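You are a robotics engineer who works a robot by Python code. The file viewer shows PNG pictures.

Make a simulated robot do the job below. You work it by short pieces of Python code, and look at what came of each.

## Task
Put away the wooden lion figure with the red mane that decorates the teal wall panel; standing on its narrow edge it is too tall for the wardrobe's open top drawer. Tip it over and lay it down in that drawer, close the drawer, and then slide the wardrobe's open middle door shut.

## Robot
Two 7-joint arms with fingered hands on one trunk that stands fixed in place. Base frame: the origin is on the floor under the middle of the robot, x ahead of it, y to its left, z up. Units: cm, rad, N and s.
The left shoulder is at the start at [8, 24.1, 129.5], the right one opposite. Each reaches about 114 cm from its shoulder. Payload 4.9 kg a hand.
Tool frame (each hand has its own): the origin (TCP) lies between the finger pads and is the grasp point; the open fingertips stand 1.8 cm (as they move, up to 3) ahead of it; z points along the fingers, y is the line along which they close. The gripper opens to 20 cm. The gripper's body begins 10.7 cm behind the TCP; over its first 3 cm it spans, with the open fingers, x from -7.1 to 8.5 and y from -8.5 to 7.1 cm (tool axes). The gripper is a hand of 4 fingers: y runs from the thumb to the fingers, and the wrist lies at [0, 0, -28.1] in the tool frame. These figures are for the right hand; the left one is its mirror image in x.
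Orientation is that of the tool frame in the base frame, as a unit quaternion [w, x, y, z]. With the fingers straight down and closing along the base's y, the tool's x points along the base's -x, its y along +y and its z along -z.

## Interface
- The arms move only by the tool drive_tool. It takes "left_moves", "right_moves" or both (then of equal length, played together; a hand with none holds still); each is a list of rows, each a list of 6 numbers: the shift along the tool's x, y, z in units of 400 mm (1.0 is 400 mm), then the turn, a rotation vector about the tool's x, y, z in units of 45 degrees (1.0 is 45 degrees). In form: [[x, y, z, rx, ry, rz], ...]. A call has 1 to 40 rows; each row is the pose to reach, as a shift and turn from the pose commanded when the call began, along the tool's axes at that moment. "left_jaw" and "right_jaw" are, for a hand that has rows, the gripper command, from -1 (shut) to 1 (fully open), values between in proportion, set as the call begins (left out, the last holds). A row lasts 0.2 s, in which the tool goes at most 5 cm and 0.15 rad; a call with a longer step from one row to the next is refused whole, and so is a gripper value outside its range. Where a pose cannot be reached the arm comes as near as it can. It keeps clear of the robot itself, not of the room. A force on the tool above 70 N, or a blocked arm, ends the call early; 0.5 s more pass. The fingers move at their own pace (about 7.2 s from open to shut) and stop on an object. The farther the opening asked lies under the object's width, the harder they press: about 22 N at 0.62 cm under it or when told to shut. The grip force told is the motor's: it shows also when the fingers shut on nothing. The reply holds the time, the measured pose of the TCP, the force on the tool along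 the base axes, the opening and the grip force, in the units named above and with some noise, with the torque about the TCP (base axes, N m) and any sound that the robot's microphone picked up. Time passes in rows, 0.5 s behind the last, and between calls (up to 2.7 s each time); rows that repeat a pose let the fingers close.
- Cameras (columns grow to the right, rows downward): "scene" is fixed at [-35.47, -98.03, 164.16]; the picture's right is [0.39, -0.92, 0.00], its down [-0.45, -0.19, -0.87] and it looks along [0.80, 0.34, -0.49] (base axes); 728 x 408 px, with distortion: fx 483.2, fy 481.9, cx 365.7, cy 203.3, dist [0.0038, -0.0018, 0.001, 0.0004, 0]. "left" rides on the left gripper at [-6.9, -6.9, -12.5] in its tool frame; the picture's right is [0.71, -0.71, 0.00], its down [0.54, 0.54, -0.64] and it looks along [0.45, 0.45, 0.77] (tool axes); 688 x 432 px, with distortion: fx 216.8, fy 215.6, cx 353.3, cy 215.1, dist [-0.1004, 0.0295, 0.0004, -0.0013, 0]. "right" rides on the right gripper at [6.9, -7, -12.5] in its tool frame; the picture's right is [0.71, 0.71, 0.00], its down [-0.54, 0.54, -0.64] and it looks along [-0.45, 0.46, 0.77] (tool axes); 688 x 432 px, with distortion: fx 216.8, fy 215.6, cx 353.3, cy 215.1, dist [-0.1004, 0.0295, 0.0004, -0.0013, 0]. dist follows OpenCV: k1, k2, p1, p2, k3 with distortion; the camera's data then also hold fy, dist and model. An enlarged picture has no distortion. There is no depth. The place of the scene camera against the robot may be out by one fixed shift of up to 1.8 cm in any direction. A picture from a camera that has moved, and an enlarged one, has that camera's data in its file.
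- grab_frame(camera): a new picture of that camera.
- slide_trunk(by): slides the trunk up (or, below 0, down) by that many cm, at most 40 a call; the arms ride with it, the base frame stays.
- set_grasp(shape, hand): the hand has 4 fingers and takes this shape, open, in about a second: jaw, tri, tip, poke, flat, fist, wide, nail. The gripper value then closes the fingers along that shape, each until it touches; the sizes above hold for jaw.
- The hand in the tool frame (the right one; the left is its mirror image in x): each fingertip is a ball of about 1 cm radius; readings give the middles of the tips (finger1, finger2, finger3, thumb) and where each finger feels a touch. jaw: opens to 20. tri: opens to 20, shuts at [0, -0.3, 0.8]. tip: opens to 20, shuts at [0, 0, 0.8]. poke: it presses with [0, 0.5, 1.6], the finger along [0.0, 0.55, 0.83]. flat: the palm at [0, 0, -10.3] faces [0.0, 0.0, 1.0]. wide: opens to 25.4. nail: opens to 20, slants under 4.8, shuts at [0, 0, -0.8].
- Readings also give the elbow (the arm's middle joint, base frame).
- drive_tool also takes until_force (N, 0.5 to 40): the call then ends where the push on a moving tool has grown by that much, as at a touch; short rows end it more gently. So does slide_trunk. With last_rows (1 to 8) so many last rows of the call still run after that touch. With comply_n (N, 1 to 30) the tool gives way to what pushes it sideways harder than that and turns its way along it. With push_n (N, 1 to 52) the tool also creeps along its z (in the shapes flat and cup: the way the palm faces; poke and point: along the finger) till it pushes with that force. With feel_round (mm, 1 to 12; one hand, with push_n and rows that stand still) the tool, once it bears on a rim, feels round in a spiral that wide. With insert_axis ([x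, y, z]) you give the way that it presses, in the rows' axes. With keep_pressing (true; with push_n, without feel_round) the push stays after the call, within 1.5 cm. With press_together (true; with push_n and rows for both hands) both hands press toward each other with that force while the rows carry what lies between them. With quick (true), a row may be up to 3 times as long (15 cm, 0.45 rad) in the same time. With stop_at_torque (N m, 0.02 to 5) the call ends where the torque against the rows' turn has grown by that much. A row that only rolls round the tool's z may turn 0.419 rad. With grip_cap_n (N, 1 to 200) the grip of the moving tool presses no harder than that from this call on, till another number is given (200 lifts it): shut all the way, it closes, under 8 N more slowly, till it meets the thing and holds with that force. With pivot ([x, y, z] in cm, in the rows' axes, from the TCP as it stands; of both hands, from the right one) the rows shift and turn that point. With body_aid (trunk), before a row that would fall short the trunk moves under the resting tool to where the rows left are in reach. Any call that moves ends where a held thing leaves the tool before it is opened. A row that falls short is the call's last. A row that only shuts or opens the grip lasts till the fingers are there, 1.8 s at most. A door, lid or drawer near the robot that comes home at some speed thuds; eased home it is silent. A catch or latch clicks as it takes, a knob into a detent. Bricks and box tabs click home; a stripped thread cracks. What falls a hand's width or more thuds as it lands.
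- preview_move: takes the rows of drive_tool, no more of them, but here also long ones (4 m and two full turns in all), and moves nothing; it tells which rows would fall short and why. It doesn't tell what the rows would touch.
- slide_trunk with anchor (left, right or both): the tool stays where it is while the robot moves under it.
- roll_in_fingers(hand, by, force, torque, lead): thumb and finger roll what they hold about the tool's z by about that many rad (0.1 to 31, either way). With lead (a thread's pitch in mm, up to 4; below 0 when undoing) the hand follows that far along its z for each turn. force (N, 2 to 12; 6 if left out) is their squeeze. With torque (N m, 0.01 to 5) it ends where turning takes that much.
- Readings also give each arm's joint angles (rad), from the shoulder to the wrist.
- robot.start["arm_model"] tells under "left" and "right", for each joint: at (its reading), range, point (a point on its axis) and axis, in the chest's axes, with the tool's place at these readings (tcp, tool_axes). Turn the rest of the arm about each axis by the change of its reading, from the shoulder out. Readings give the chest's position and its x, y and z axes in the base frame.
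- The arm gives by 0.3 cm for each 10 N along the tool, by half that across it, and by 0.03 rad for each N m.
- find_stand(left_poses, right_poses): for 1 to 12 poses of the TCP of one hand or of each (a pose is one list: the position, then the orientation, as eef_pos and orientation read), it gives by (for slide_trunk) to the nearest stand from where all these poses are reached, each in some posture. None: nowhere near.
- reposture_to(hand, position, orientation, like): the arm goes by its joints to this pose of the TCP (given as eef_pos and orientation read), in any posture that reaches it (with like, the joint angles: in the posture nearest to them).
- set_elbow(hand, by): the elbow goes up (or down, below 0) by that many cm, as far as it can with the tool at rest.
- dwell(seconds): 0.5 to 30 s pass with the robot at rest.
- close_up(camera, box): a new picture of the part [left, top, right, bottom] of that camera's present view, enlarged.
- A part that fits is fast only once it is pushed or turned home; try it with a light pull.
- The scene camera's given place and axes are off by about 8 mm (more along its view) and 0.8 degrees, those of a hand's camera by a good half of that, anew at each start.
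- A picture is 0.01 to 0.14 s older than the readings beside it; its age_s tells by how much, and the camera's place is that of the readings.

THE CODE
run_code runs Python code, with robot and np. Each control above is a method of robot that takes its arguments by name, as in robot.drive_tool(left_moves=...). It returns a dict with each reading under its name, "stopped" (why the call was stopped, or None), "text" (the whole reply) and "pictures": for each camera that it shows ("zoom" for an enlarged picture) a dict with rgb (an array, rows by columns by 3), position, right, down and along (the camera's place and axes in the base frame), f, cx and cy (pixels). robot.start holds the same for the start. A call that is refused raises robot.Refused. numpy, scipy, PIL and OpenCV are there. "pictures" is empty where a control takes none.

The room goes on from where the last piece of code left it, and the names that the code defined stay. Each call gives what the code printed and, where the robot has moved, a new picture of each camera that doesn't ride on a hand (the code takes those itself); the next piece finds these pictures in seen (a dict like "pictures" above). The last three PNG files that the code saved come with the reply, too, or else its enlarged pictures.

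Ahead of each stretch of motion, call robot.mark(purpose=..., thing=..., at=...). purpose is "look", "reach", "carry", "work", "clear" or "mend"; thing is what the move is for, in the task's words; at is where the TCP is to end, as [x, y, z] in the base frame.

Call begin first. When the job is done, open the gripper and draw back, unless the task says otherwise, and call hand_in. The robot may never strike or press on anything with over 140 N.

Request:
begin()

```text
The code runs in /workdir/runs/start0.
time: 0.0
left_eef_pos: [58.6, 5.32, 138.58]
left_orientation: [0.0, 0.001, 1.0, 0.001]
left_force: [-0.6, -0.4, -0.6]
left_ft_torque: [0.0, 0.0, 0.01]
left_grip_width: 20.0
left_grip_force: 0.1
left_shape: jaw
left_fingertips: [[-11.04, 0.11, 0.83], [0.06, 10.98, 0.8], [10.94, -0.02, 0.72], [0.01, -10.97, 0.82]]
left_joint angles: [0.538, 2.03, -1.147, 1.632, -1.056, 1.918, -0.286]
left_elbow: [44.05, 40.88, 151.21]
right_eef_pos: [35.02, -67.27, 138.37]
right_orientation: [-0.001, 0.0, 1.0, 0.0]
right_force: [-0.6, -0.5, 0.5]
right_ft_torque: [0.0, 0.03, -0.04]
right_grip_width: 20.0
right_grip_force: 0.1
right_shape: jaw
right_fingertips: [[10.97, -0.01, 0.81], [-0.01, 10.86, 0.84], [-10.84, -0.03, 0.8], [-0.03, -10.98, 0.72]]
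right_joint angles: [0.077, 2.03, 1.11, 1.712, 1.023, 1.911, -0.422]
right_elbow: [47.04, -30.76, 150.88]
trunk travel left (down, up): [-31.3, 52.7]
chest position: [0.58, -0.11, 129.47]
chest axes: [[1.0, -0.0002, -0.0045], [0.0002, 1.0, 0.001], [0.0045, -0.001, 1.0]]
at 0 s; pictures: scene
```

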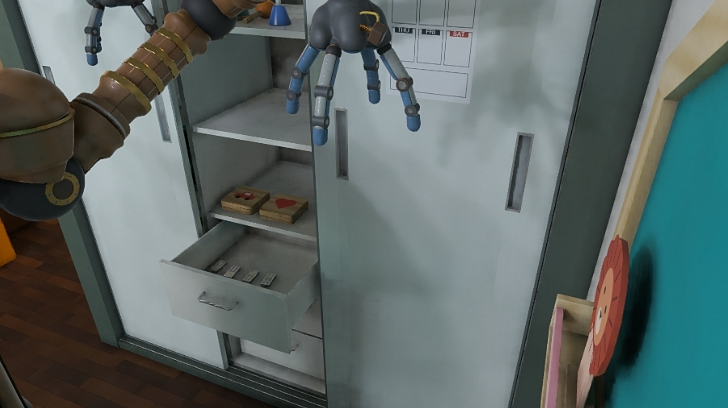

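```python
from PIL import Image
import json
def save(p,name,scale=1):
    im=Image.fromarray(np.asarray(p['rgb']).astype(np.uint8))
    if scale!=1: im=im.resize((int(im.width*scale),int(im.height*scale)),Image.LANCZOS)
    im.save(name)
print(robot.start.keys())
print(robot.start['arm_model'])
P0={}
for c in ['scene','left','right']:
    r=robot.grab_frame(camera=c)
    p=r['pictures'][c]; P0[c]=p
    print({k:v for k,v in p.items() if k!='rgb'})
    save(p,c+'0.png',2)
print(r['text'])
```

```text
dict_keys(['stopped', 'text', 'time', 'left_eef_pos', 'left_orientation', 'left_force', 'left_ft_torque', 'left_grip_width', 'left_grip_force', 'left_shape', 'left_fingertips', 'left_joint angles', 'left_elbow', 'right_eef_pos', 'right_orientation', 'right_force', 'right_ft_torque', 'right_grip_width', 'right_grip_force', 'right_shape', 'right_fingertips', 'right_joint angles', 'right_elbow', 'trunk travel left (down, up)', 'chest position', 'chest axes', 'pictures', 'arm_model'])
{'left': {'at': [0.53809, 2.03052, -1.14686, 1.63118, -1.05645, 1.91812, -0.28571], 'range': [[-1.8675, 1.8675], [-1.15192, 2.16421], [-2.56563, 2.56563], [0.03491, 2.56563], [-2.86234, 2.86234], [-2.00713, 2.00713], [-3.00197, 3.00197]], 'point': [[7.37, 24.24, 11.05], [7.42, 24.23, 0.02], [17.72, 30.39, 6.02], [43.03, 41.16, 21.53], [49.73, 30.93, 28.01], [57.08, 5.61, 37.64], [57.14, 5.6, 30.64]], 'axis': [[-0.0045, 0.001, 1.0], [0.5125, -0.8587, 0.0032], [-0.7676, -0.4597, -0.4466], [0.5617, -0.1469, -0.8142], [-0.2618, 0.902, -0.3433], [0.9596, 0.2812, 0.007], [-0.0076, 0.001, 1.0]], 'slides': [False, False, False, False, False, False, False], 'tcp': [57.3, 5.58, 9.57], 'tool_axes': [[-1.0, 0.0007, -0.0076], [0.0007, 1.0, -0.001], [0.0076, -0.001, -1.0]]}, 'right': {'at': [0.07627, 2.02947, 1.11073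, 1.71147, 1.02276, 1.91044, -0.42237], 'range': [[-1.8675, 1.8675], [-1.15192, 2.16421], [-2.56563, 2.56563], [0.03491, 2.56563], [-2.86234, 2.86234], [-2.00713, 2.00713], [-3.00197, 3.00197]], 'point': [[7.37, -23.95, 11.1], [7.42, -23.96, 0.07], [19.39, -24.87, 6.07], [46.21, -30.63, 21.7], [44.59, -42.78, 28.14], [33.68, -66.91, 37.44], [33.74, -66.92, 30.44]], 'axis': [[0.0045, -0.001, -1.0], [-0.0761, -0.9971, 0.0007], [0.8921, -0.0678, 0.4468], [0.3653, -0.4737, -0.8013], [-0.3884, -0.8599, 0.3312], [0.9124, -0.4092, 0.0076], [0.0078, -0.0014, -1.0]], 'slides': [False, False, False, False, False, False, False], 'tcp': [33.9, -66.95, 9.37], 'tool_axes': [[-1.0, -0.0008, -0.0078], [-0.0008, 1.0, -0.0014], [0.0078, -0.0014, -1.0]]}}
{'position': array([-35.47, -98.03, 164.16]), 'right': array([ 0.3853, -0.9228,  0.    ]), 'down': array([-0.4537, -0.1894, -0.8708]), 'along': array([ 0.8036,  0.3355, -0.4917]), 'f': 483.2, 'cx': 365.7, 'cy': 203.3, 'fy': 481.9, 'dist': array([ 0.0038, -0.0018,  0.001 ,  0.0004,  0.    ]), 'model': 'radial', 'age_s': 0.082}
{'position': array([ 65.38,  -1.69, 150.97]), 'right': array([-7.089e-01, -7.053e-01,  4.000e-04]), 'down': array([-0.5389,  0.5419,  0.6449]), 'along': array([-0.4551,  0.457 , -0.7642]), 'f': 216.8, 'cx': 353.3, 'cy': 215.1, 'fy': 215.6, 'dist': array([-0.1004,  0.0295,  0.0004, -0.0013,  0.    ]), 'model': 'radial', 'age_s': 0.035}
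{'position': array([ 28.18, -74.3 , 150.87]), 'right': array([-7.079e-01,  7.063e-01,  5.000e-04]), 'down': array([0.5412, 0.542 , 0.643 ]), 'along': array([ 0.4539,  0.4555, -0.7659]), 'f': 216.8, 'cx': 353.3, 'cy': 215.1, 'fy': 215.6, 'dist': array([-0.1004,  0.0295,  0.0004, -0.0013,  0.    ]), 'model': 'radial', 'age_s': 0.032}
taken
at 0 s; pictures: scene0.png, left0.png, right0.png
```

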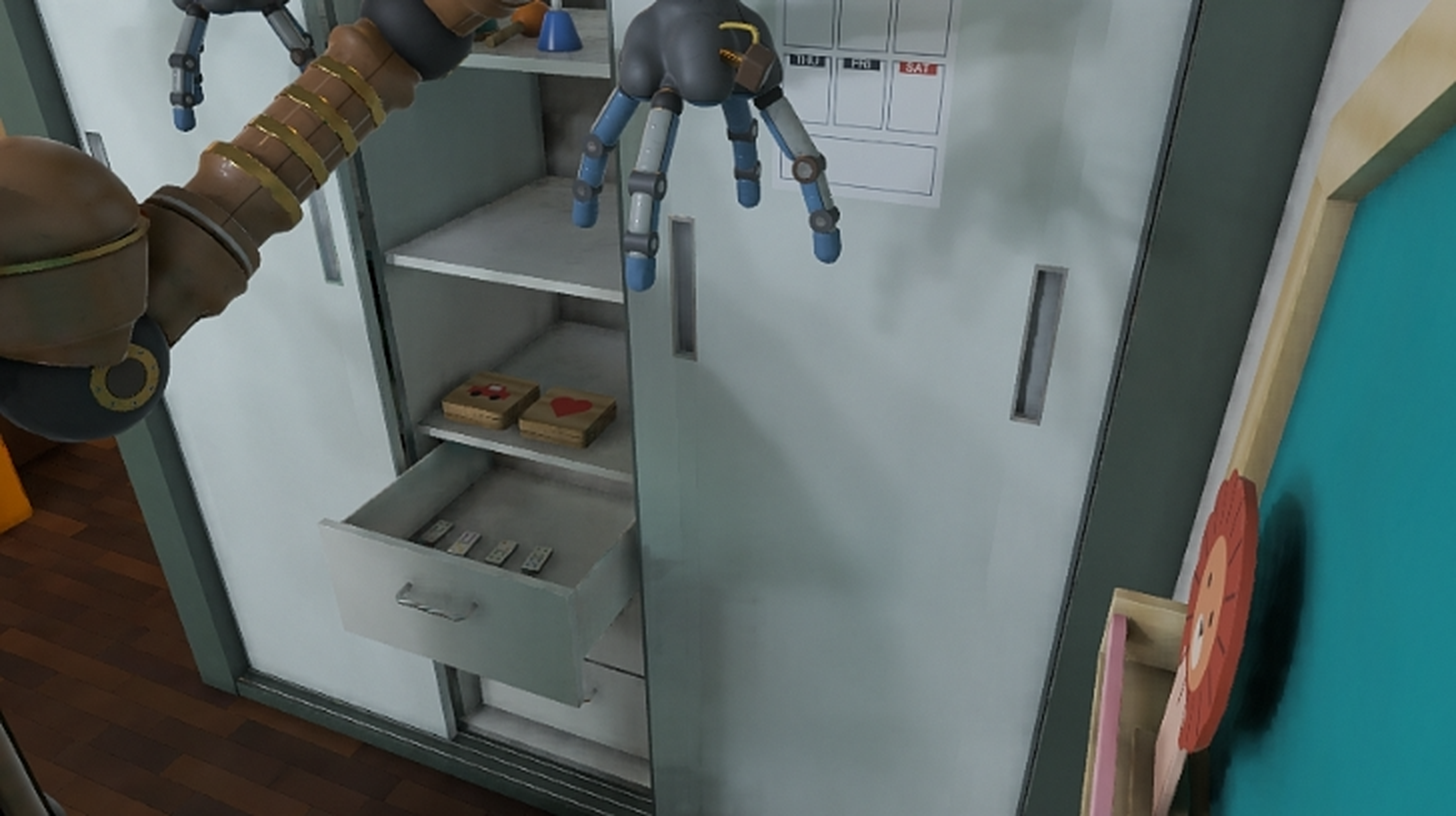

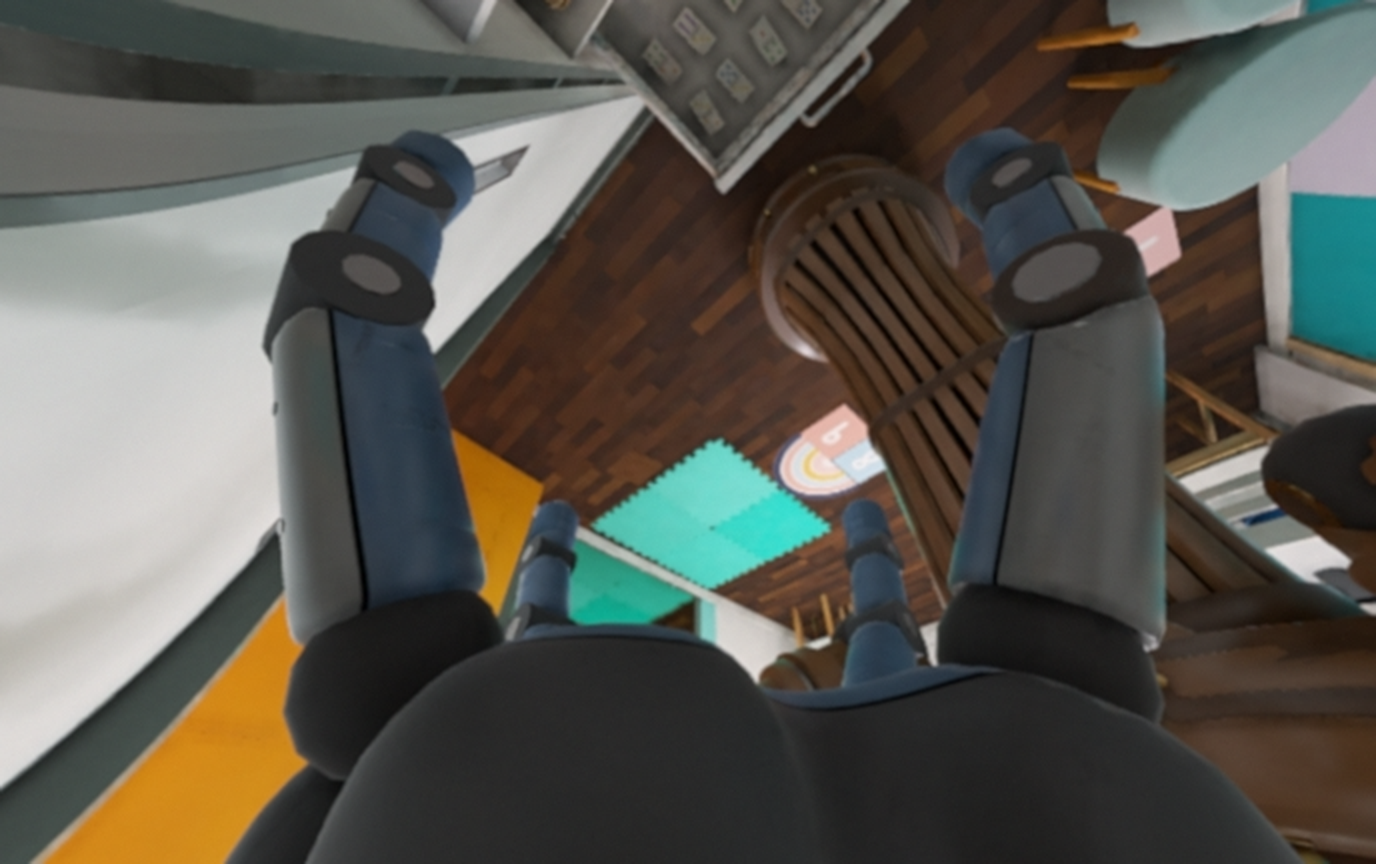

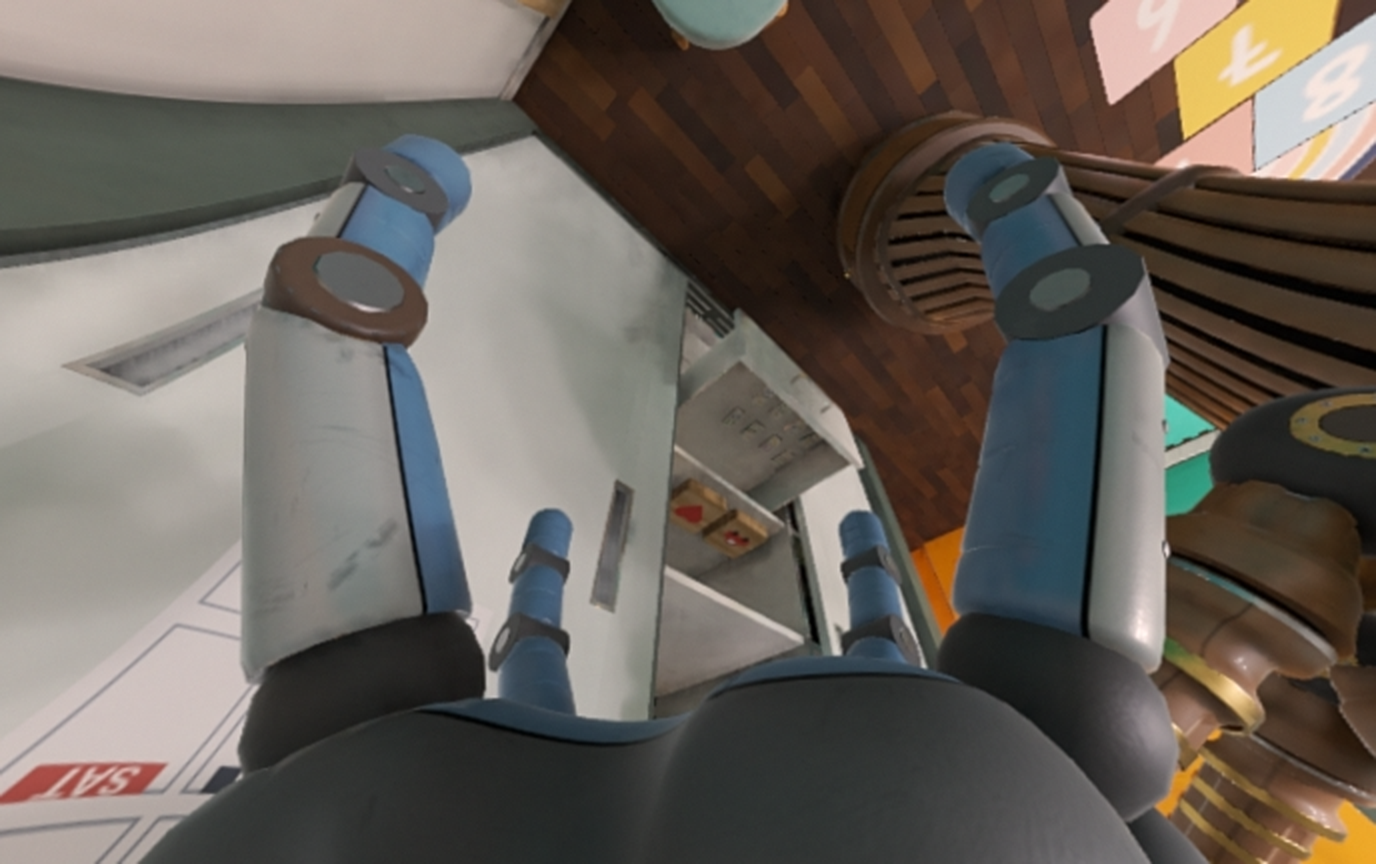

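```python
Z={}
def zoom(cam,box,name,scale=1):
    r=robot.close_up(camera=cam,box=box)
    p=r['pictures']['zoom']; Z[name]=p
    print(name,p['rgb'].shape,{k:v for k,v in p.items() if k!='rgb'})
    save(p,name+'.png',scale)
    return p
zoom('scene',[500,200,728,408],'lion',1.5)
zoom('scene',[140,170,340,400],'drawer',1.5)
zoom('scene',[300,80,600,240],'door',1.5)
```

```text
lion (409, 728, 3) {'position': array([-35.47, -98.03, 164.16]), 'right': array([ 0.3853, -0.9228,  0.    ]), 'down': array([-0.4537, -0.1894, -0.8708]), 'along': array([ 0.8036,  0.3355, -0.4917]), 'f': 948.3, 'cx': 5.2, 'cy': 6.8, 'age_s': 0.082}
drawer (409, 728, 3) {'position': array([-35.47, -98.03, 164.16]), 'right': array([ 0.3853, -0.9228,  0.    ]), 'down': array([-0.4537, -0.1894, -0.8708]), 'along': array([ 0.8036,  0.3355, -0.4917]), 'f': 857.2, 'cx': 586.8, 'cy': 59.4, 'age_s': 0.082}
door (409, 728, 3) {'position': array([-35.47, -98.03, 164.16]), 'right': array([ 0.3853, -0.9228,  0.    ]), 'down': array([-0.4537, -0.1894, -0.8708]), 'along': array([ 0.8036,  0.3355, -0.4917]), 'f': 1173.6, 'cx': 159.5, 'cy': 309.8, 'age_s': 0.082}
at 0 s; pictures: lion.png, drawer.png, door.png
```

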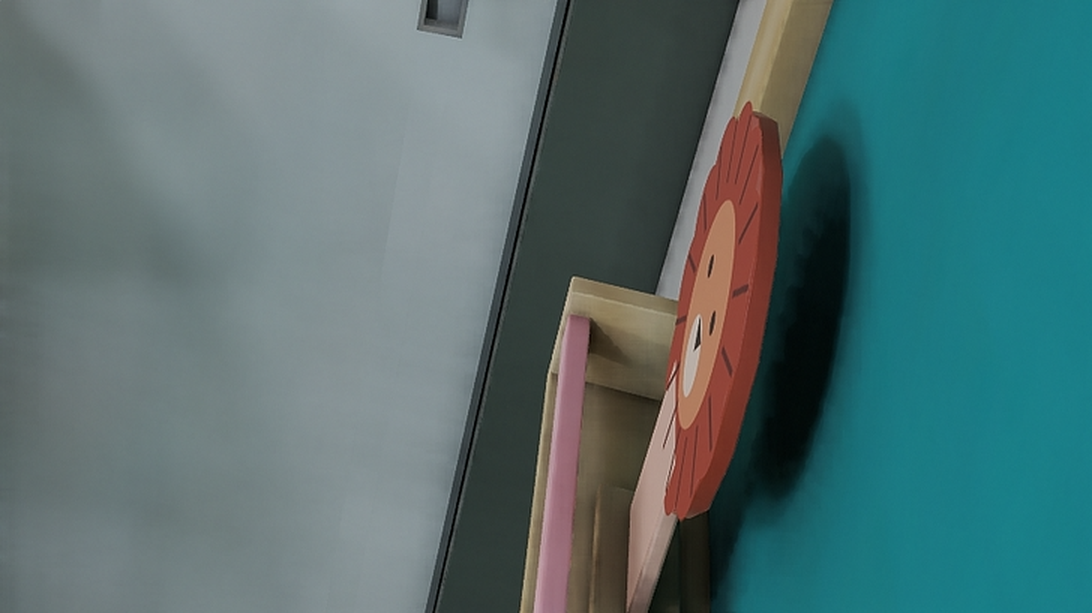

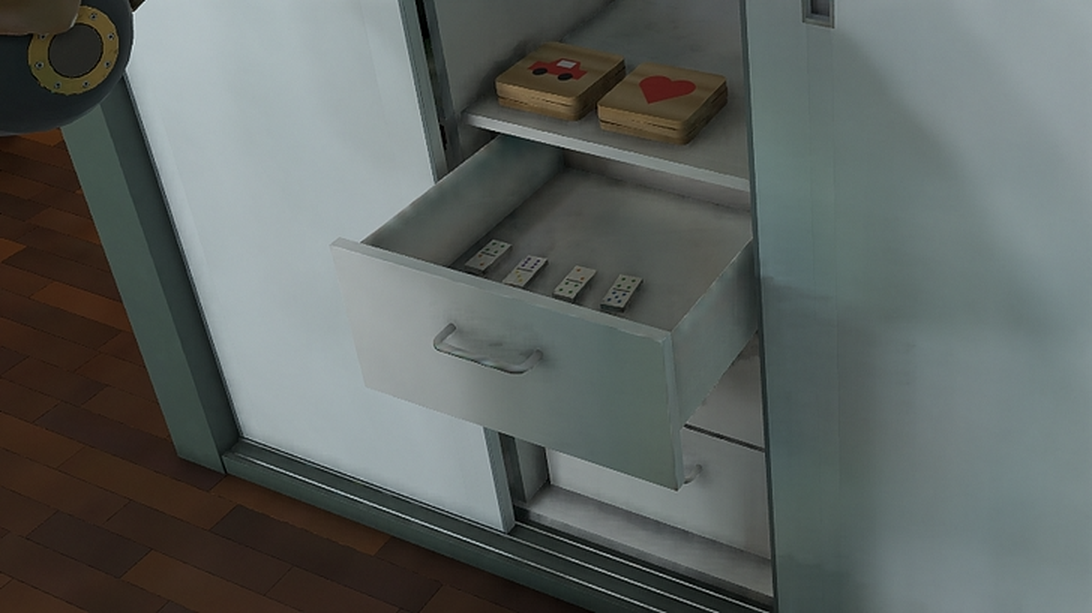

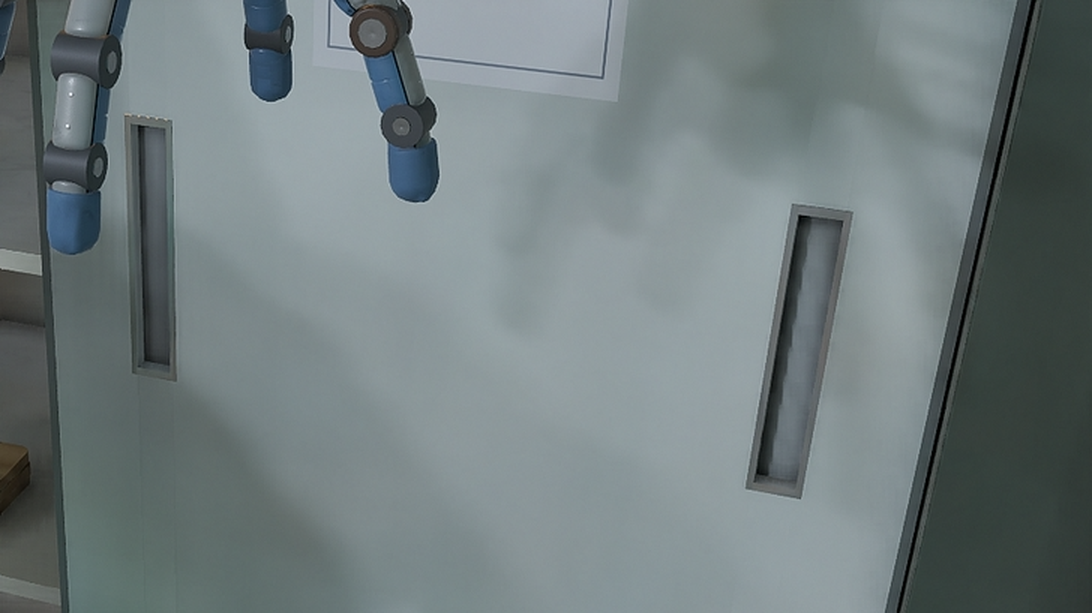

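```python
import cv2
def ray(p,u,v,s=1):
    # u,v in picture scaled by s
    u=(u+0.5)/s-0.5; v=(v+0.5)/s-0.5
    fx=p['f']; fy=p.get('fy',fx)
    if 'dist' in p and p['dist'] is not None:
        K=np.array([[fx,0,p['cx']],[0,fy,p['cy']],[0,0,1.]])
        x,y=cv2.undistortPointsIter(np.array([[[u,v]]],float),K,np.array(p['dist'],float),None,None,(3,100,1e-9))[0,0]
    else:
        x=(u-p['cx'])/fx; y=(v-p['cy'])/fy
    d=x*np.array(p['right'])+y*np.array(p['down'])+np.array(p['along'])
    return np.array(p['position'],float), d/np.linalg.norm(d)
def proj(p,X,s=1):
    X=np.atleast_2d(np.array(X,float))-np.array(p['position'])
    x=X@p['right']; y=X@p['down']; z=X@p['along']
    x=x/z;y=y/z
    if 'dist' in p and p['dist'] is not None:
        k1,k2,p1,p2,k3=p['dist']; r2=x*x+y*y
        f=1+k1*r2+k2*r2*r2+k3*r2**3
        x,y=x*f+2*p1*x*y+p2*(r2+2*x*x), y*f+p1*(r2+2*y*y)+2*p2*x*y
    u=p['f']*x+p['cx']; v=p.get('fy',p['f'])*y+p['cy']
    return np.stack([(u+.5)*s-.5,(v+.5)*s-.5],1)
def tri(*rays):
    A=np.zeros((3,3));b=np.zeros(3)
    for o,d in rays:
        M=np.eye(3)-np.outer(d,d);A+=M;b+=M@o
    X=np.linalg.solve(A,b)
    return X,[round(float(np.linalg.norm(np.cross(X-o,d))),2) for o,d in rays]
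def onplane(r,axis,val):
    o,d=r; t=(val-o[axis])/d[axis]; return o+t*d
np.set_printoptions(precision=2,suppress=True,linewidth=150)
zoom('right',[310,130,460,300],'r_drawer',1.5)
zoom('left',[260,0,470,110],'l_drawer',1.5)
zoom('right',[200,0,420,100],'r_top',1.5)
```

```text
r_drawer (433, 688, 3) {'position': array([ 28.18, -74.3 , 150.87]), 'right': array([-0.71,  0.71,  0.  ]), 'down': array([0.54, 0.54, 0.64]), 'along': array([ 0.45,  0.46, -0.77]), 'f': 527.8, 'cx': 262.2, 'cy': 216.9, 'age_s': 0.032}
l_drawer (433, 688, 3) {'position': array([ 65.38,  -1.69, 150.97]), 'right': array([-0.71, -0.71,  0.  ]), 'down': array([-0.54,  0.54,  0.64]), 'along': array([-0.46,  0.46, -0.76]), 'f': 649.6, 'cx': 303.4, 'cy': 734.0, 'age_s': 0.035}
r_top (433, 688, 3) {'position': array([ 28.18, -74.3 , 150.87]), 'right': array([-0.71,  0.71,  0.  ]), 'down': array([0.54, 0.54, 0.64]), 'along': array([ 0.45,  0.46, -0.77]), 'f': 621.7, 'cx': 478.4, 'cy': 726.8, 'age_s': 0.032}
at 0 s; pictures: r_drawer.png, l_drawer.png, r_top.png
```

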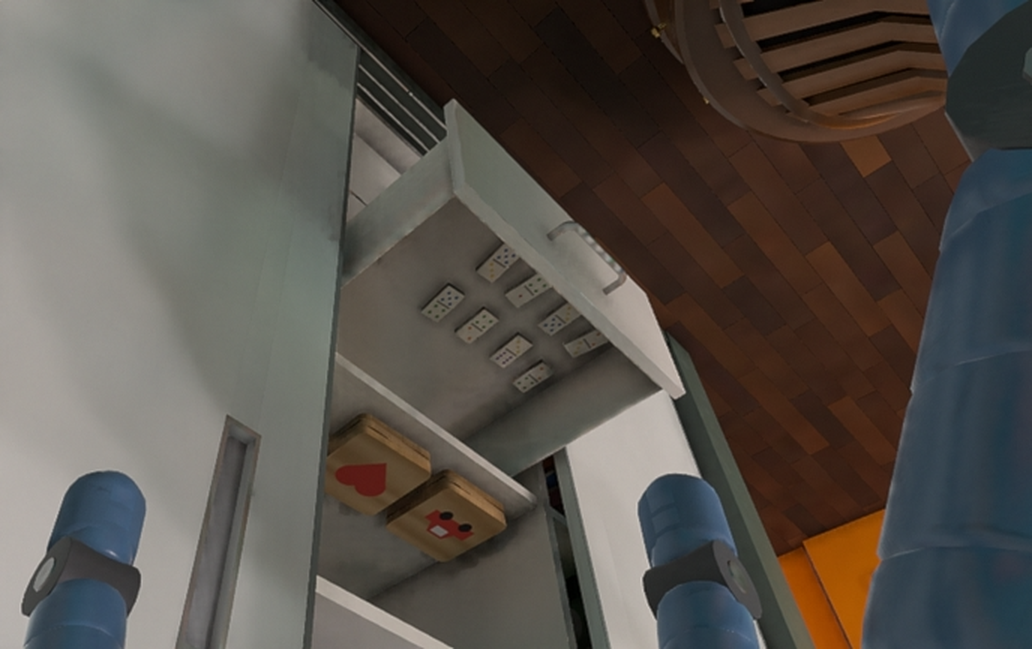

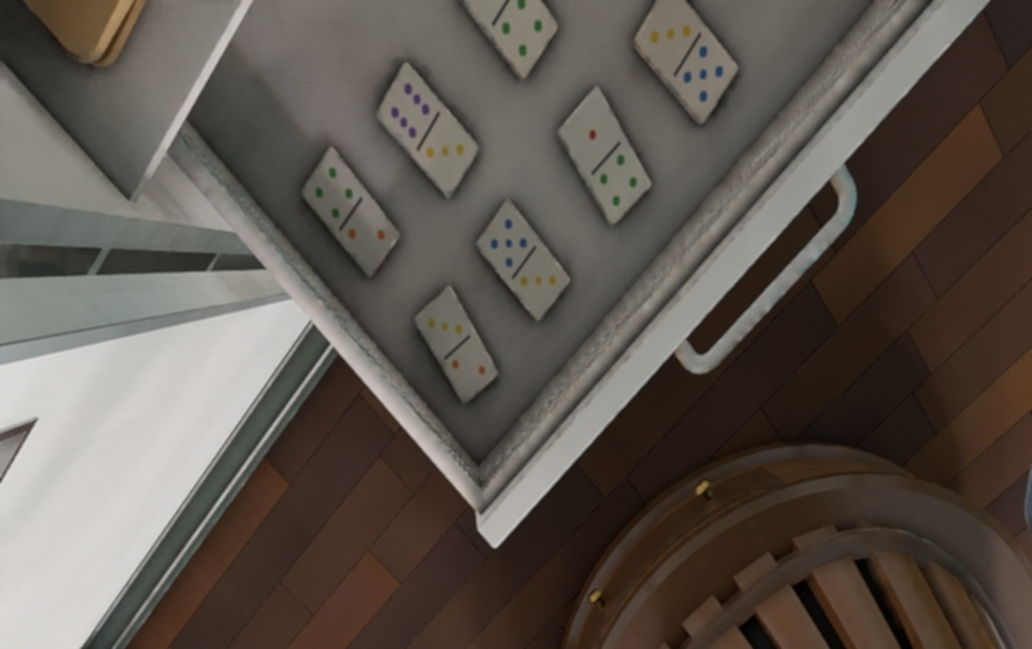

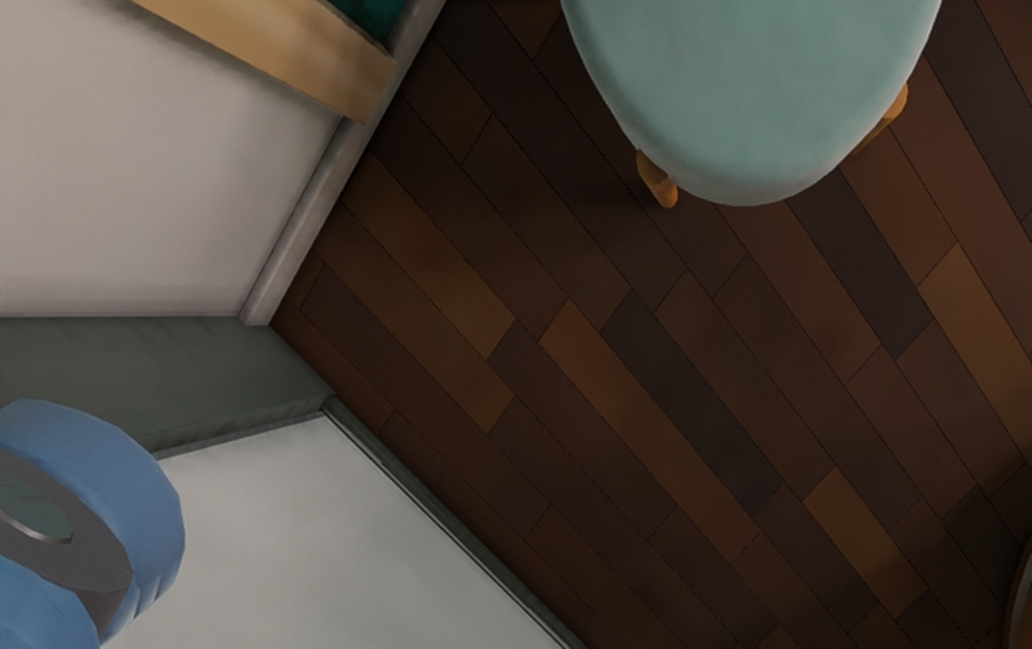

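```python
S=lambda n,u,v,s=1.5: ray(Z[n],u,v,s)
def T(name,*rs):
    X,e=tri(*rs); print(name,X,e); return X
# drawer front top left outer corner (front, +y)
T('front top +y',S('drawer',331,244),S('r_drawer',684,394),S('l_drawer',495,547))
T('front top +y LR',S('r_drawer',684,394),S('l_drawer',495,547))
T('front top -y',S('drawer',665,340),S('r_drawer',464,183))
T('front bot -y',S('drawer',677,490),S('r_drawer',455,100))
T('front bot +y',S('drawer',365,386),S('r_drawer',647,297))
T('dom1',S('drawer',488,255),S('r_drawer',533,377),S('l_drawer',351,213))
T('dom2',S('drawer',526,271),S('r_drawer',511,351),S('l_drawer',428,130))
T('dom3',S('drawer',575,282),S('r_drawer',477,326))
T('dom4',S('drawer',622,291),S('r_drawer',443,303))
T('dom2b',S('r_drawer',560,319),S('l_drawer',524,261))
T('dom3b',S('r_drawer',529,290),S('l_drawer',606,157))
T('handle +y base',S('drawer',452,327),S('r_drawer',606,291),S('l_drawer',683,348))
T('handle -y base',S('drawer',537,355),S('r_drawer',551,236))
T('shelf corner',S('drawer',463,112),S('r_drawer',536,503),S('l_drawer',131,199))
T('recess L bot left',S('door',133,374),S('r_drawer',261,435))
T('recess L bot right',S('door',176,380),S('r_drawer',227,414))
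R0=lambda u,v: ray(P0['right'],u,v,2)
T('recess L top left',S('door',125,115),R0(614,612))
T('recess L top right',S('door',172,119),R0(590,602))
T('recess R bot left',S('door',746,489),R0(140,395))
T('recess R bot right',S('door',801,498),R0(63,366))
print('floor pts')
for uv in [(270,325),(333,395),(580,645),(445,0)]:
    print(onplane(S('r_top',*uv),2,0))
for uv in [(177,457),(222,474),(580,612)]:
    print(onplane(S('drawer',*uv),2,0))
```

```text
front top +y [53.15  7.13 74.82] [1.31, 0.79, 0.78]
front top +y LR [53.63  6.27 75.75] [0.05, 0.05]
front top -y [ 53.88 -36.55  73.3 ] [0.69, 0.69]
front bot -y [ 53.76 -36.14  51.02] [0.71, 0.71]
front bot +y [55.01 11.63 48.94] [0.31, 0.31]
dom1 [72.33  1.66 61.65] [1.56, 0.74, 0.92]
dom2 [71.39 -4.95 61.63] [1.47, 0.66, 0.89]
dom3 [74.19 -9.17 58.07] [0.72, 0.72]
dom4 [ 74.57 -16.36  58.49] [0.81, 0.81]
dom2b [62.64 -5.68 62.57] [0.05, 0.05]
dom3b [ 62.59 -12.93  62.45] [0.1, 0.1]
handle +y base [52.15 -9.55 68.5 ] [1.12, 1.0, 0.43]
handle -y base [ 53.85 -18.88  65.19] [0.69, 0.69]
shelf corner [80.29  9.17 77.41] [1.36, 0.84, 0.63]
recess L bot left [ 73.23 -44.68 103.67] [0.84, 0.84]
recess L bot right [ 72.4  -48.79 104.41] [0.91, 0.91]
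recess L top left [ 77.46 -42.37 122.44] [0.7, 0.7]
recess L top right [ 75.87 -47.08 123.3 ] [0.79, 0.79]
recess R bot left [ 65.38 -91.37 118.59] [9.06, 9.06]
recess R bot right [ 65.   -94.56 118.85] [9.02, 9.02]
floor pts
[  68.95 -112.61    0.  ]
[  69.66 -103.39    0.  ]
[ 70.36 -61.34   0.  ]
[  30.98 -112.56    0.  ]
[67.16 76.22 -0.  ]
[67.23 65.96  0.  ]
[67.25 -5.99  0.  ]
at 0 s; pictures: none, as the robot has not moved
```

```python
from scipy.spatial.transform import Rotation as Rot
def Rq(q): return Rot.from_quat([q[1],q[2],q[3],q[0]]).as_matrix()
def qR(R):
    q=Rot.from_matrix(R).as_quat(); return [q[3],q[0],q[1],q[2]]
st=robot.start
def tips(r,h):
    return np.array(r[h+'_eef_pos'])+np.array(r[h+'_fingertips'])@Rq(r[h+'_orientation']).T
from PIL import ImageDraw
def overlay(p,name,pts=(),segs=(),s=1.5,col='red'):
    im=Image.fromarray(np.asarray(p['rgb']).astype(np.uint8)); im=im.resize((int(im.width*s),int(im.height*s)),Image.LANCZOS)
    d=ImageDraw.Draw(im)
    for i,X in enumerate(pts):
        if (np.array(X)-p['position'])@p['along']<=0: continue
        u,v=proj(p,X,s)[0]; d.ellipse([u-3,v-3,u+3,v+3],outline=col); d.text((u+4,v),str(i),fill='yellow')
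    for a,b in segs:
        L=np.linspace(a,b,20); L=L[(L-p['position'])@p['along']>1]
        if len(L)>1: d.line([tuple(x) for x in proj(p,L,s)],fill='lime',width=1)
    im.save(name)
p=zoom('scene',[270,50,440,150],'rt',1.5)
overlay(p,'rt.png',tips(st,'right')); print(tips(st,'right'),proj(p,tips(st,'right'),1.5))
p=zoom('scene',[20,0,200,100],'lt',1.5)
overlay(p,'lt.png',tips(st,'left')); print(tips(st,'left'),proj(p,tips(st,'left'),1.5))
p=zoom('scene',[540,228,660,408],'lion2',2)
```

```text
rt (409, 728, 3) {'position': array([-35.47, -98.03, 164.16]), 'right': array([ 0.39, -0.92,  0.  ]), 'down': array([-0.45, -0.19, -0.87]), 'along': array([ 0.8 ,  0.34, -0.49]), 'f': 1967.5, 'cx': 407.6, 'cy': 626.3, 'age_s': 0.082}
[[ 24.05 -67.28 137.58]
 [ 35.03 -56.41 137.53]
 [ 45.86 -67.3  137.55]
 [ 35.05 -78.25 137.65]] [[386.05 538.4 ]
 [215.24 351.69]
 [710.68 289.75]
 [956.41 450.44]]
lt (409, 728, 3) {'position': array([-35.47, -98.03, 164.16]), 'right': array([ 0.39, -0.92,  0.  ]), 'down': array([-0.45, -0.19, -0.87]), 'along': array([ 0.8 ,  0.34, -0.49]), 'f': 1955.2, 'cx': 1398.7, 'cy': 827.0, 'age_s': 0.082}
[[ 69.64   5.41 137.75]
 [ 58.56  16.3  137.8 ]
 [ 47.66   5.32 137.86]
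 [ 58.57  -5.65 137.74]] [[878.74 258.04]
 [497.06 284.65]
 [474.52 359.21]
 [895.86 329.33]]
lion2 (409, 728, 3) {'position': array([-35.47, -98.03, 164.16]), 'right': array([ 0.39, -0.92,  0.  ]), 'down': array([-0.45, -0.19, -0.87]), 'along': array([ 0.8 ,  0.34, -0.49]), 'f': 1096.2, 'cx': -107.5, 'cy': -55.8, 'age_s': 0.082}
at 0 s; pictures: rt.png, lt.png, lion2.png
```

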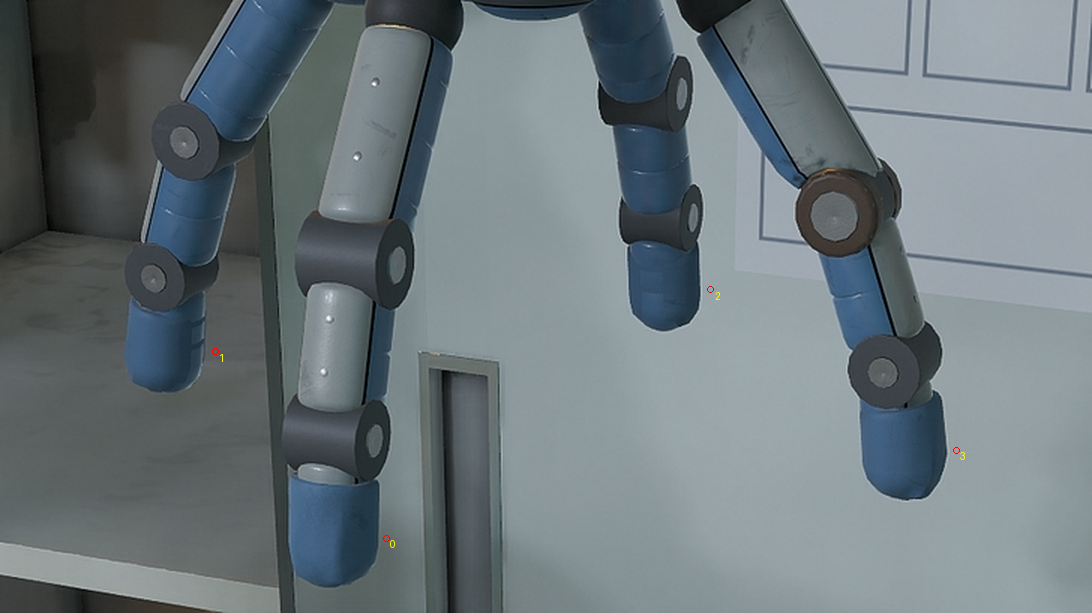

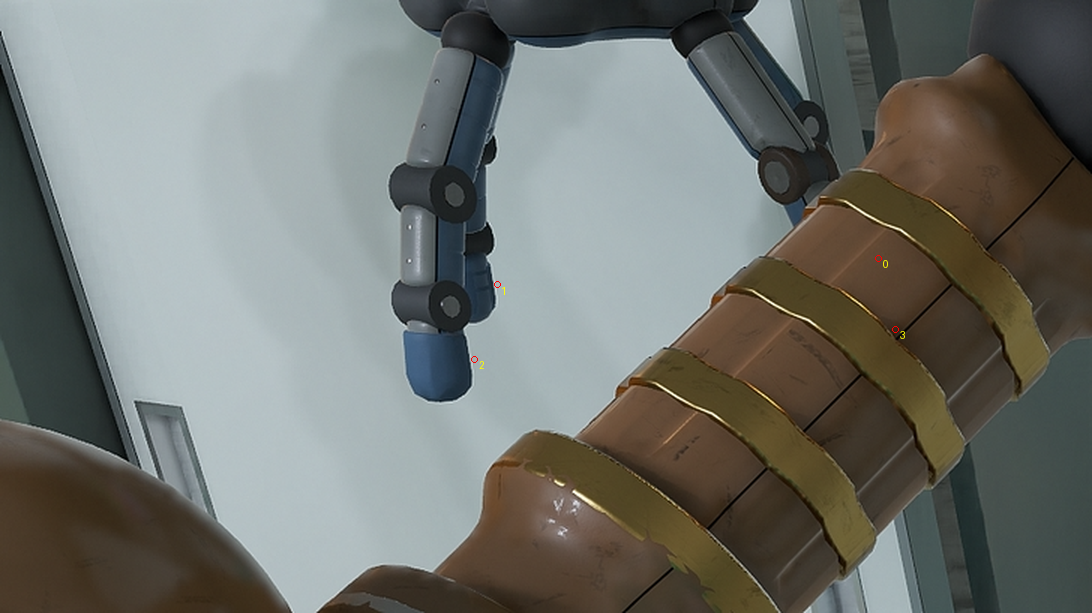

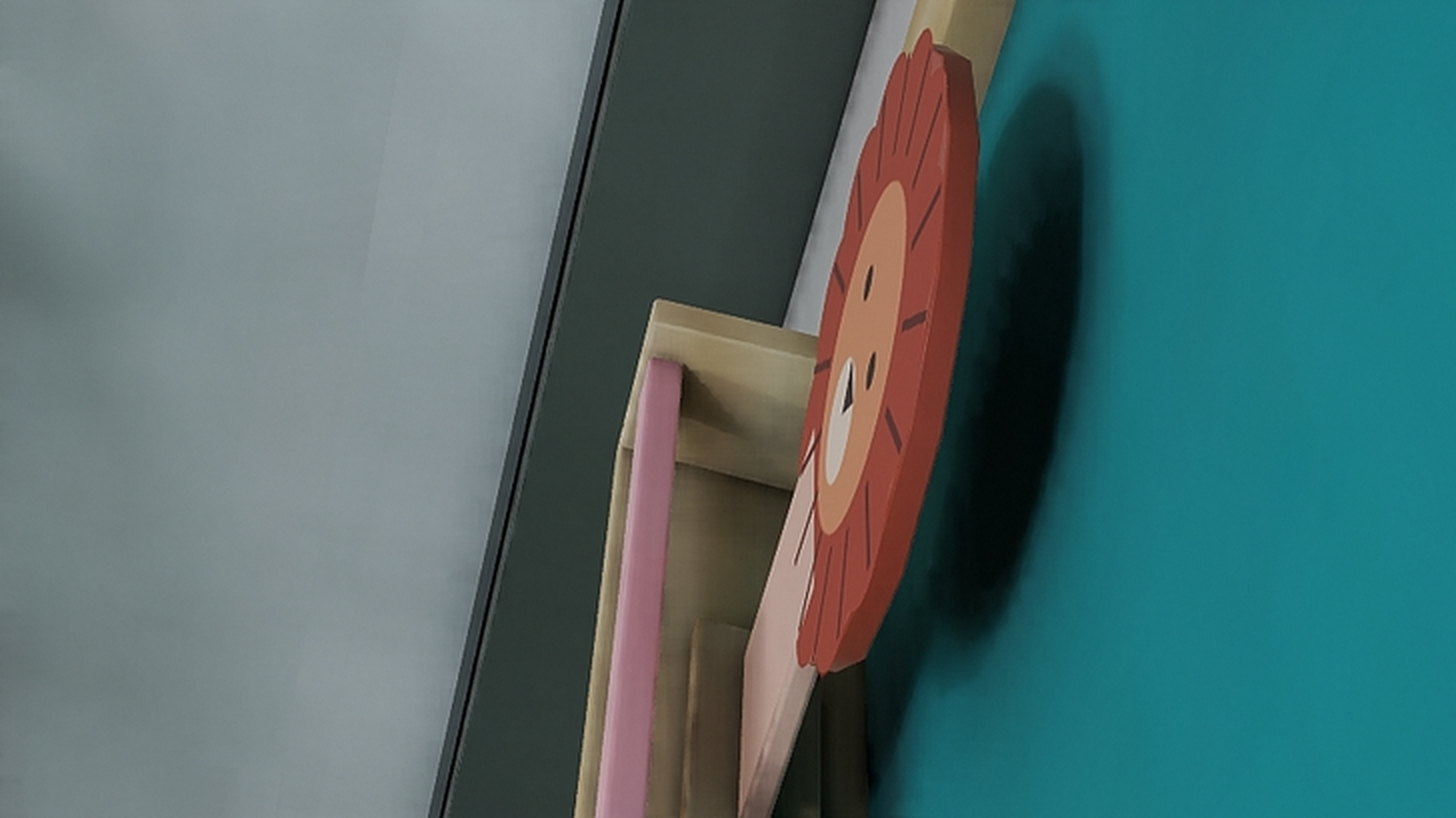

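```python
zoom('right',[10,120,150,220],'r_recR',1.5)
zoom('right',[250,220,370,330],'r_recL',1.5)
zoom('left',[520,0,688,200],'l_side',1.5)
```

```text
r_recR (433, 688, 3) {'position': array([ 28.18, -74.3 , 150.87]), 'right': array([-0.71,  0.71,  0.  ]), 'down': array([0.54, 0.54, 0.64]), 'along': array([ 0.45,  0.46, -0.77]), 'f': 860.8, 'cx': 1491.1, 'cy': 412.4, 'age_s': 0.032}
r_recL (433, 688, 3) {'position': array([ 28.18, -74.3 , 150.87]), 'right': array([-0.71,  0.71,  0.  ]), 'down': array([0.54, 0.54, 0.64]), 'along': array([ 0.45,  0.46, -0.77]), 'f': 809.3, 'cx': 513.3, 'cy': -18.3, 'age_s': 0.032}
l_side (433, 688, 3) {'position': array([ 65.38,  -1.69, 150.97]), 'right': array([-0.71, -0.71,  0.  ]), 'down': array([-0.54,  0.54,  0.64]), 'along': array([-0.46,  0.46, -0.76]), 'f': 425.1, 'cx': -179.2, 'cy': 464.8, 'age_s': 0.035}
at 0 s; pictures: r_recR.png, r_recL.png, l_side.png
```

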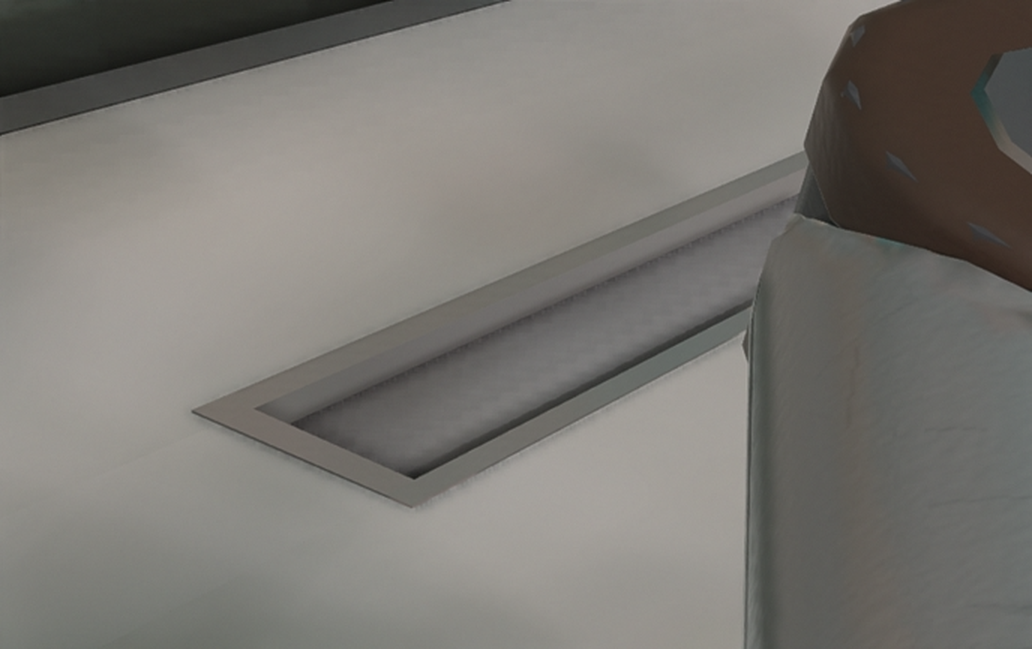

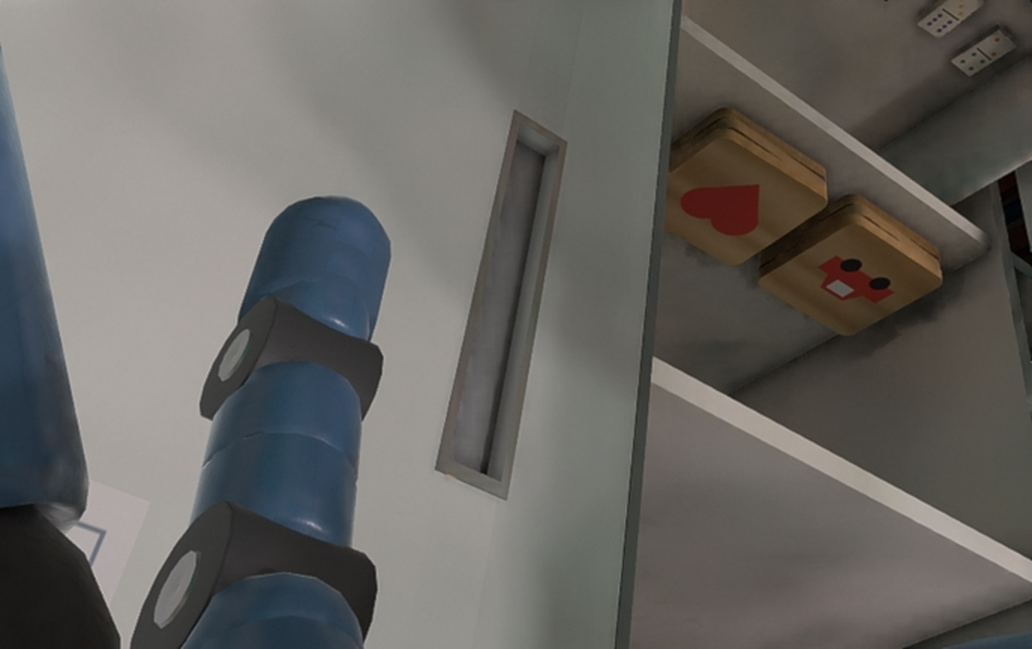

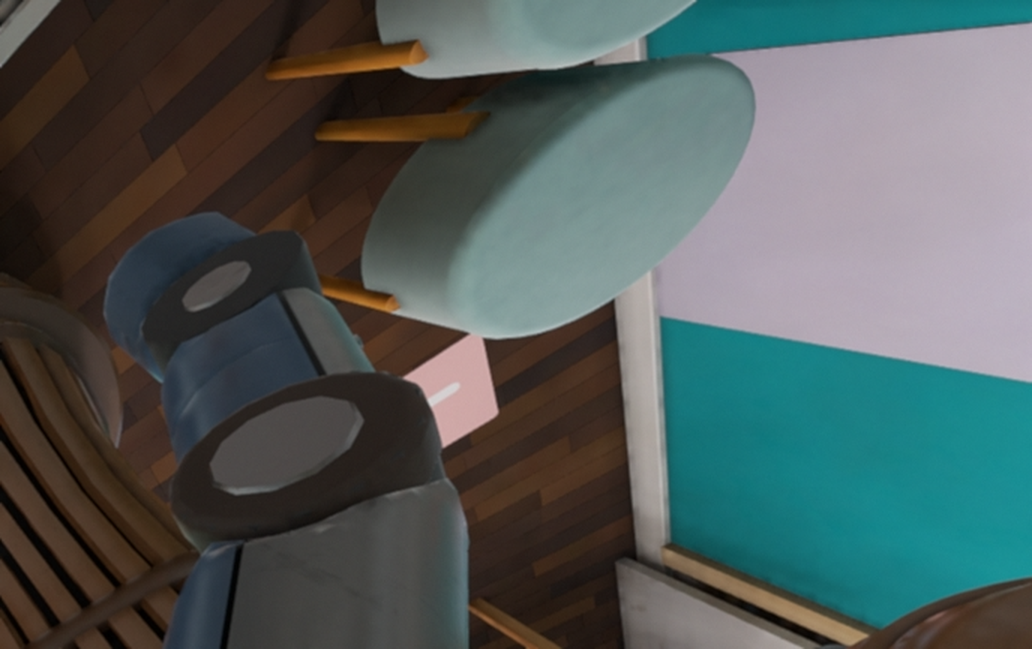

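```python
from scipy.optimize import least_squares
CAM={'lion':'scene','lion2':'scene','drawer':'scene','door':'scene','rt':'scene','lt':'scene','r_drawer':'right','r_top':'right','r_recR':'right','r_recL':'right','l_drawer':'left','l_side':'left'}
for c in P0: Z[c+'0']=P0[c]; CAM[c+'0']=c
CAL={c:np.zeros(6) for c in P0}
def corr(p,cal):
    q=dict(p); M=np.array([p['right'],p['down'],p['along']]).T
    q['position']=np.array(p['position'])+M@cal[:3]
    M2=M@Rot.from_rotvec(cal[3:]).as_matrix()
    q['right'],q['down'],q['along']=M2.T
    return q
C=lambda n: corr(Z[n],CAL[CAM[n]])
S=lambda n,u,v,s=1.5: ray(C(n),u,v,s)
OBS={
'ftl':[('drawer',331,244),('r_drawer',684,394),('l_drawer',495,547)],
'ftr':[('drawer',665,340),('r_drawer',464,183)],
'fbr':[('drawer',677,490),('r_drawer',455,100)],
'fbl':[('drawer',365,386),('r_drawer',647,297)],
'd1':[('drawer',488,255),('r_drawer',533,377),('l_drawer',351,213)],
'd2':[('drawer',526,271),('r_drawer',511,351),('l_drawer',428,130)],
'd3':[('drawer',575,282),('r_drawer',477,326)],
'd4':[('drawer',622,291),('r_drawer',443,303)],
'd2b':[('r_drawer',560,319),('l_drawer',524,261)],
'd3b':[('r_drawer',529,290),('l_drawer',606,157)],
'shelf':[('drawer',463,112),('r_drawer',536,503),('l_drawer',131,199)],
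'Lbl':[('door',133,374),('r_recL',567,142)],
'Lbr':[('door',176,380),('r_recL',515,110)],
'Ltl':[('door',125,115),('r_recL',507,499)],
'Ltr':[('door',172,119),('r_recL',435,470)],
'Rtl':[('door',792,204),('r_recR',413,507)],
'Rtr':[('door',853,211),('r_recR',192,411)],
'cal':[('rt',735,270),('r_recL',150,502)],
}
tr=tips(st,'right'); tl=tips(st,'left')
KNOWN=[('rt',333,545,tr[0]),('rt',165,356,tr[1]),('rt',664,297,tr[2]),('rt',904,459,tr[3]),('lt',439,370,tl[2]),('lt',468,295,tl[1])]
names=list(OBS)
def res(x):
    cal={c:x[6*i:6*i+6] for i,c in enumerate(['scene','left','right'])}
    X={n:x[19+3*i:22+3*i] for i,n in enumerate(names)}; yaw=x[18]
    r=[]
    for n in names:
        for z,u,v in OBS[n]:
            r+=list((proj(corr(Z[z],cal[CAM[z]]),X[n],1.5)[0]-[u,v])/(4 if n=='fbl' else 1.5))
    for z,u,v,K in KNOWN:
        r+=list((proj(corr(Z[z],cal[CAM[z]]),K,1.5)[0]-[u,v])/5)
    r+=list(cal['scene'][:3]/1.3)+list(cal['scene'][3:]/0.012)
    for c in ['left','right']: r+=list(cal[c][:3]/0.4)+list(cal[c][3:]/0.007)
    n=np.array([np.cos(yaw),np.sin(yaw),0]); t=np.array([-n[1],n[0],0]); zz=np.array([0,0,1])
    def same(L,a,s=0.1):
        v=np.array([X[k]@a for k in L]); return list((v-v.mean())/s)
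    r+=same(['ftl','ftr','fbr','fbl'],n)+same(['ftl','ftr'],zz)+same(['fbl','fbr'],zz)+same(['ftr','fbr'],t)+same(['ftl','fbl'],t)
    r+=same(['d1','d2','d3','d4','d2b','d3b'],zz)
    r+=same(['Lbl','Lbr','Ltl','Ltr','Rtl','Rtr','cal'],n)+same(['Ltl','Ltr','Rtl','Rtr'],zz)+same(['Lbl','Ltl'],t)+same(['Lbr','Ltr'],t)
    return np.array(r)
x0=np.concatenate([np.zeros(19)]+[tri(*[S(*o) for o in OBS[n]])[0] for n in names])
sol=least_squares(res,x0)
print('cost',sol.cost,len(sol.fun),len(x0),'yaw',np.degrees(sol.x[18]))
cov=np.linalg.inv(sol.jac.T@sol.jac); sd=np.sqrt(np.diag(cov))
for i,c in enumerate(['scene','left','right']):
    CAL[c]=sol.x[6*i:6*i+6]; print(c,CAL[c][:3],np.degrees(CAL[c][3:]))
PT={n:sol.x[19+3*i:22+3*i] for i,n in enumerate(names)}
for i,n in enumerate(names): print(n,PT[n],sd[19+3*i:22+3*i])
for uv in [(270,325),(333,395),(580,645),(445,0)]:
    print(onplane(S('r_top',*uv),2,0))
for uv in [(177,457),(222,474),(580,612)]:
    print(onplane(S('drawer',*uv),2,0))
```

```text
cost 7.610078106477617 143 73 yaw -0.047742242743885305
scene [ 1.04  0.42 -0.29] [ 0.4   0.24 -0.06]
left [ 0.05 -0.04  0.06] [-0.31 -0.11  0.26]
right [ 0.02 -0.11  0.21] [ 0.01  0.2  -0.45]
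ftl [53.14  6.59 75.21] [0.41 0.51 0.51]
ftr [ 53.13 -38.15  75.23] [0.41 0.3  0.52]
fbr [ 53.06 -38.03  53.65] [0.43 0.31 0.71]
fbl [53.12  6.61 53.66] [0.43 0.53 0.71]
d1 [72.25  1.04 62.2 ] [0.53 0.54 0.67]
d2 [71.3  -5.51 62.18] [0.52 0.5  0.67]
d3 [ 71.68 -12.79  62.2 ] [0.55 0.5  0.68]
d4 [ 72.37 -19.39  62.2 ] [0.55 0.46 0.68]
d2b [62.18 -5.49 62.2 ] [0.48 0.5  0.67]
d3b [ 62.14 -12.77  62.2 ] [0.48 0.46 0.67]
shelf [80.03  8.56 77.96] [0.53 0.53 0.59]
Lbl [ 70.61 -46.84 106.16] [0.48 0.26 0.37]
Lbr [ 70.58 -50.39 106.28] [0.48 0.25 0.37]
Ltl [ 70.56 -46.82 126.05] [0.48 0.25 0.24]
Ltr [ 70.59 -50.39 126.12] [0.48 0.24 0.24]
Rtl [ 70.56 -91.61 126.09] [0.53 0.25 0.24]
Rtr [ 70.53 -95.18 126.12] [0.54 0.26 0.24]
cal [ 70.58 -60.57 131.06] [0.49 0.21 0.21]
[  69.5  -112.46    0.  ]
[  70.13 -103.24    0.  ]
[ 70.47 -61.22   0.  ]
[  31.56 -112.7     0.  ]
[69.27 75.31 -0.  ]
[69.3  65.02  0.  ]
[69.1  -7.16  0.  ]
at 0 s; pictures: none, as the robot has not moved
```

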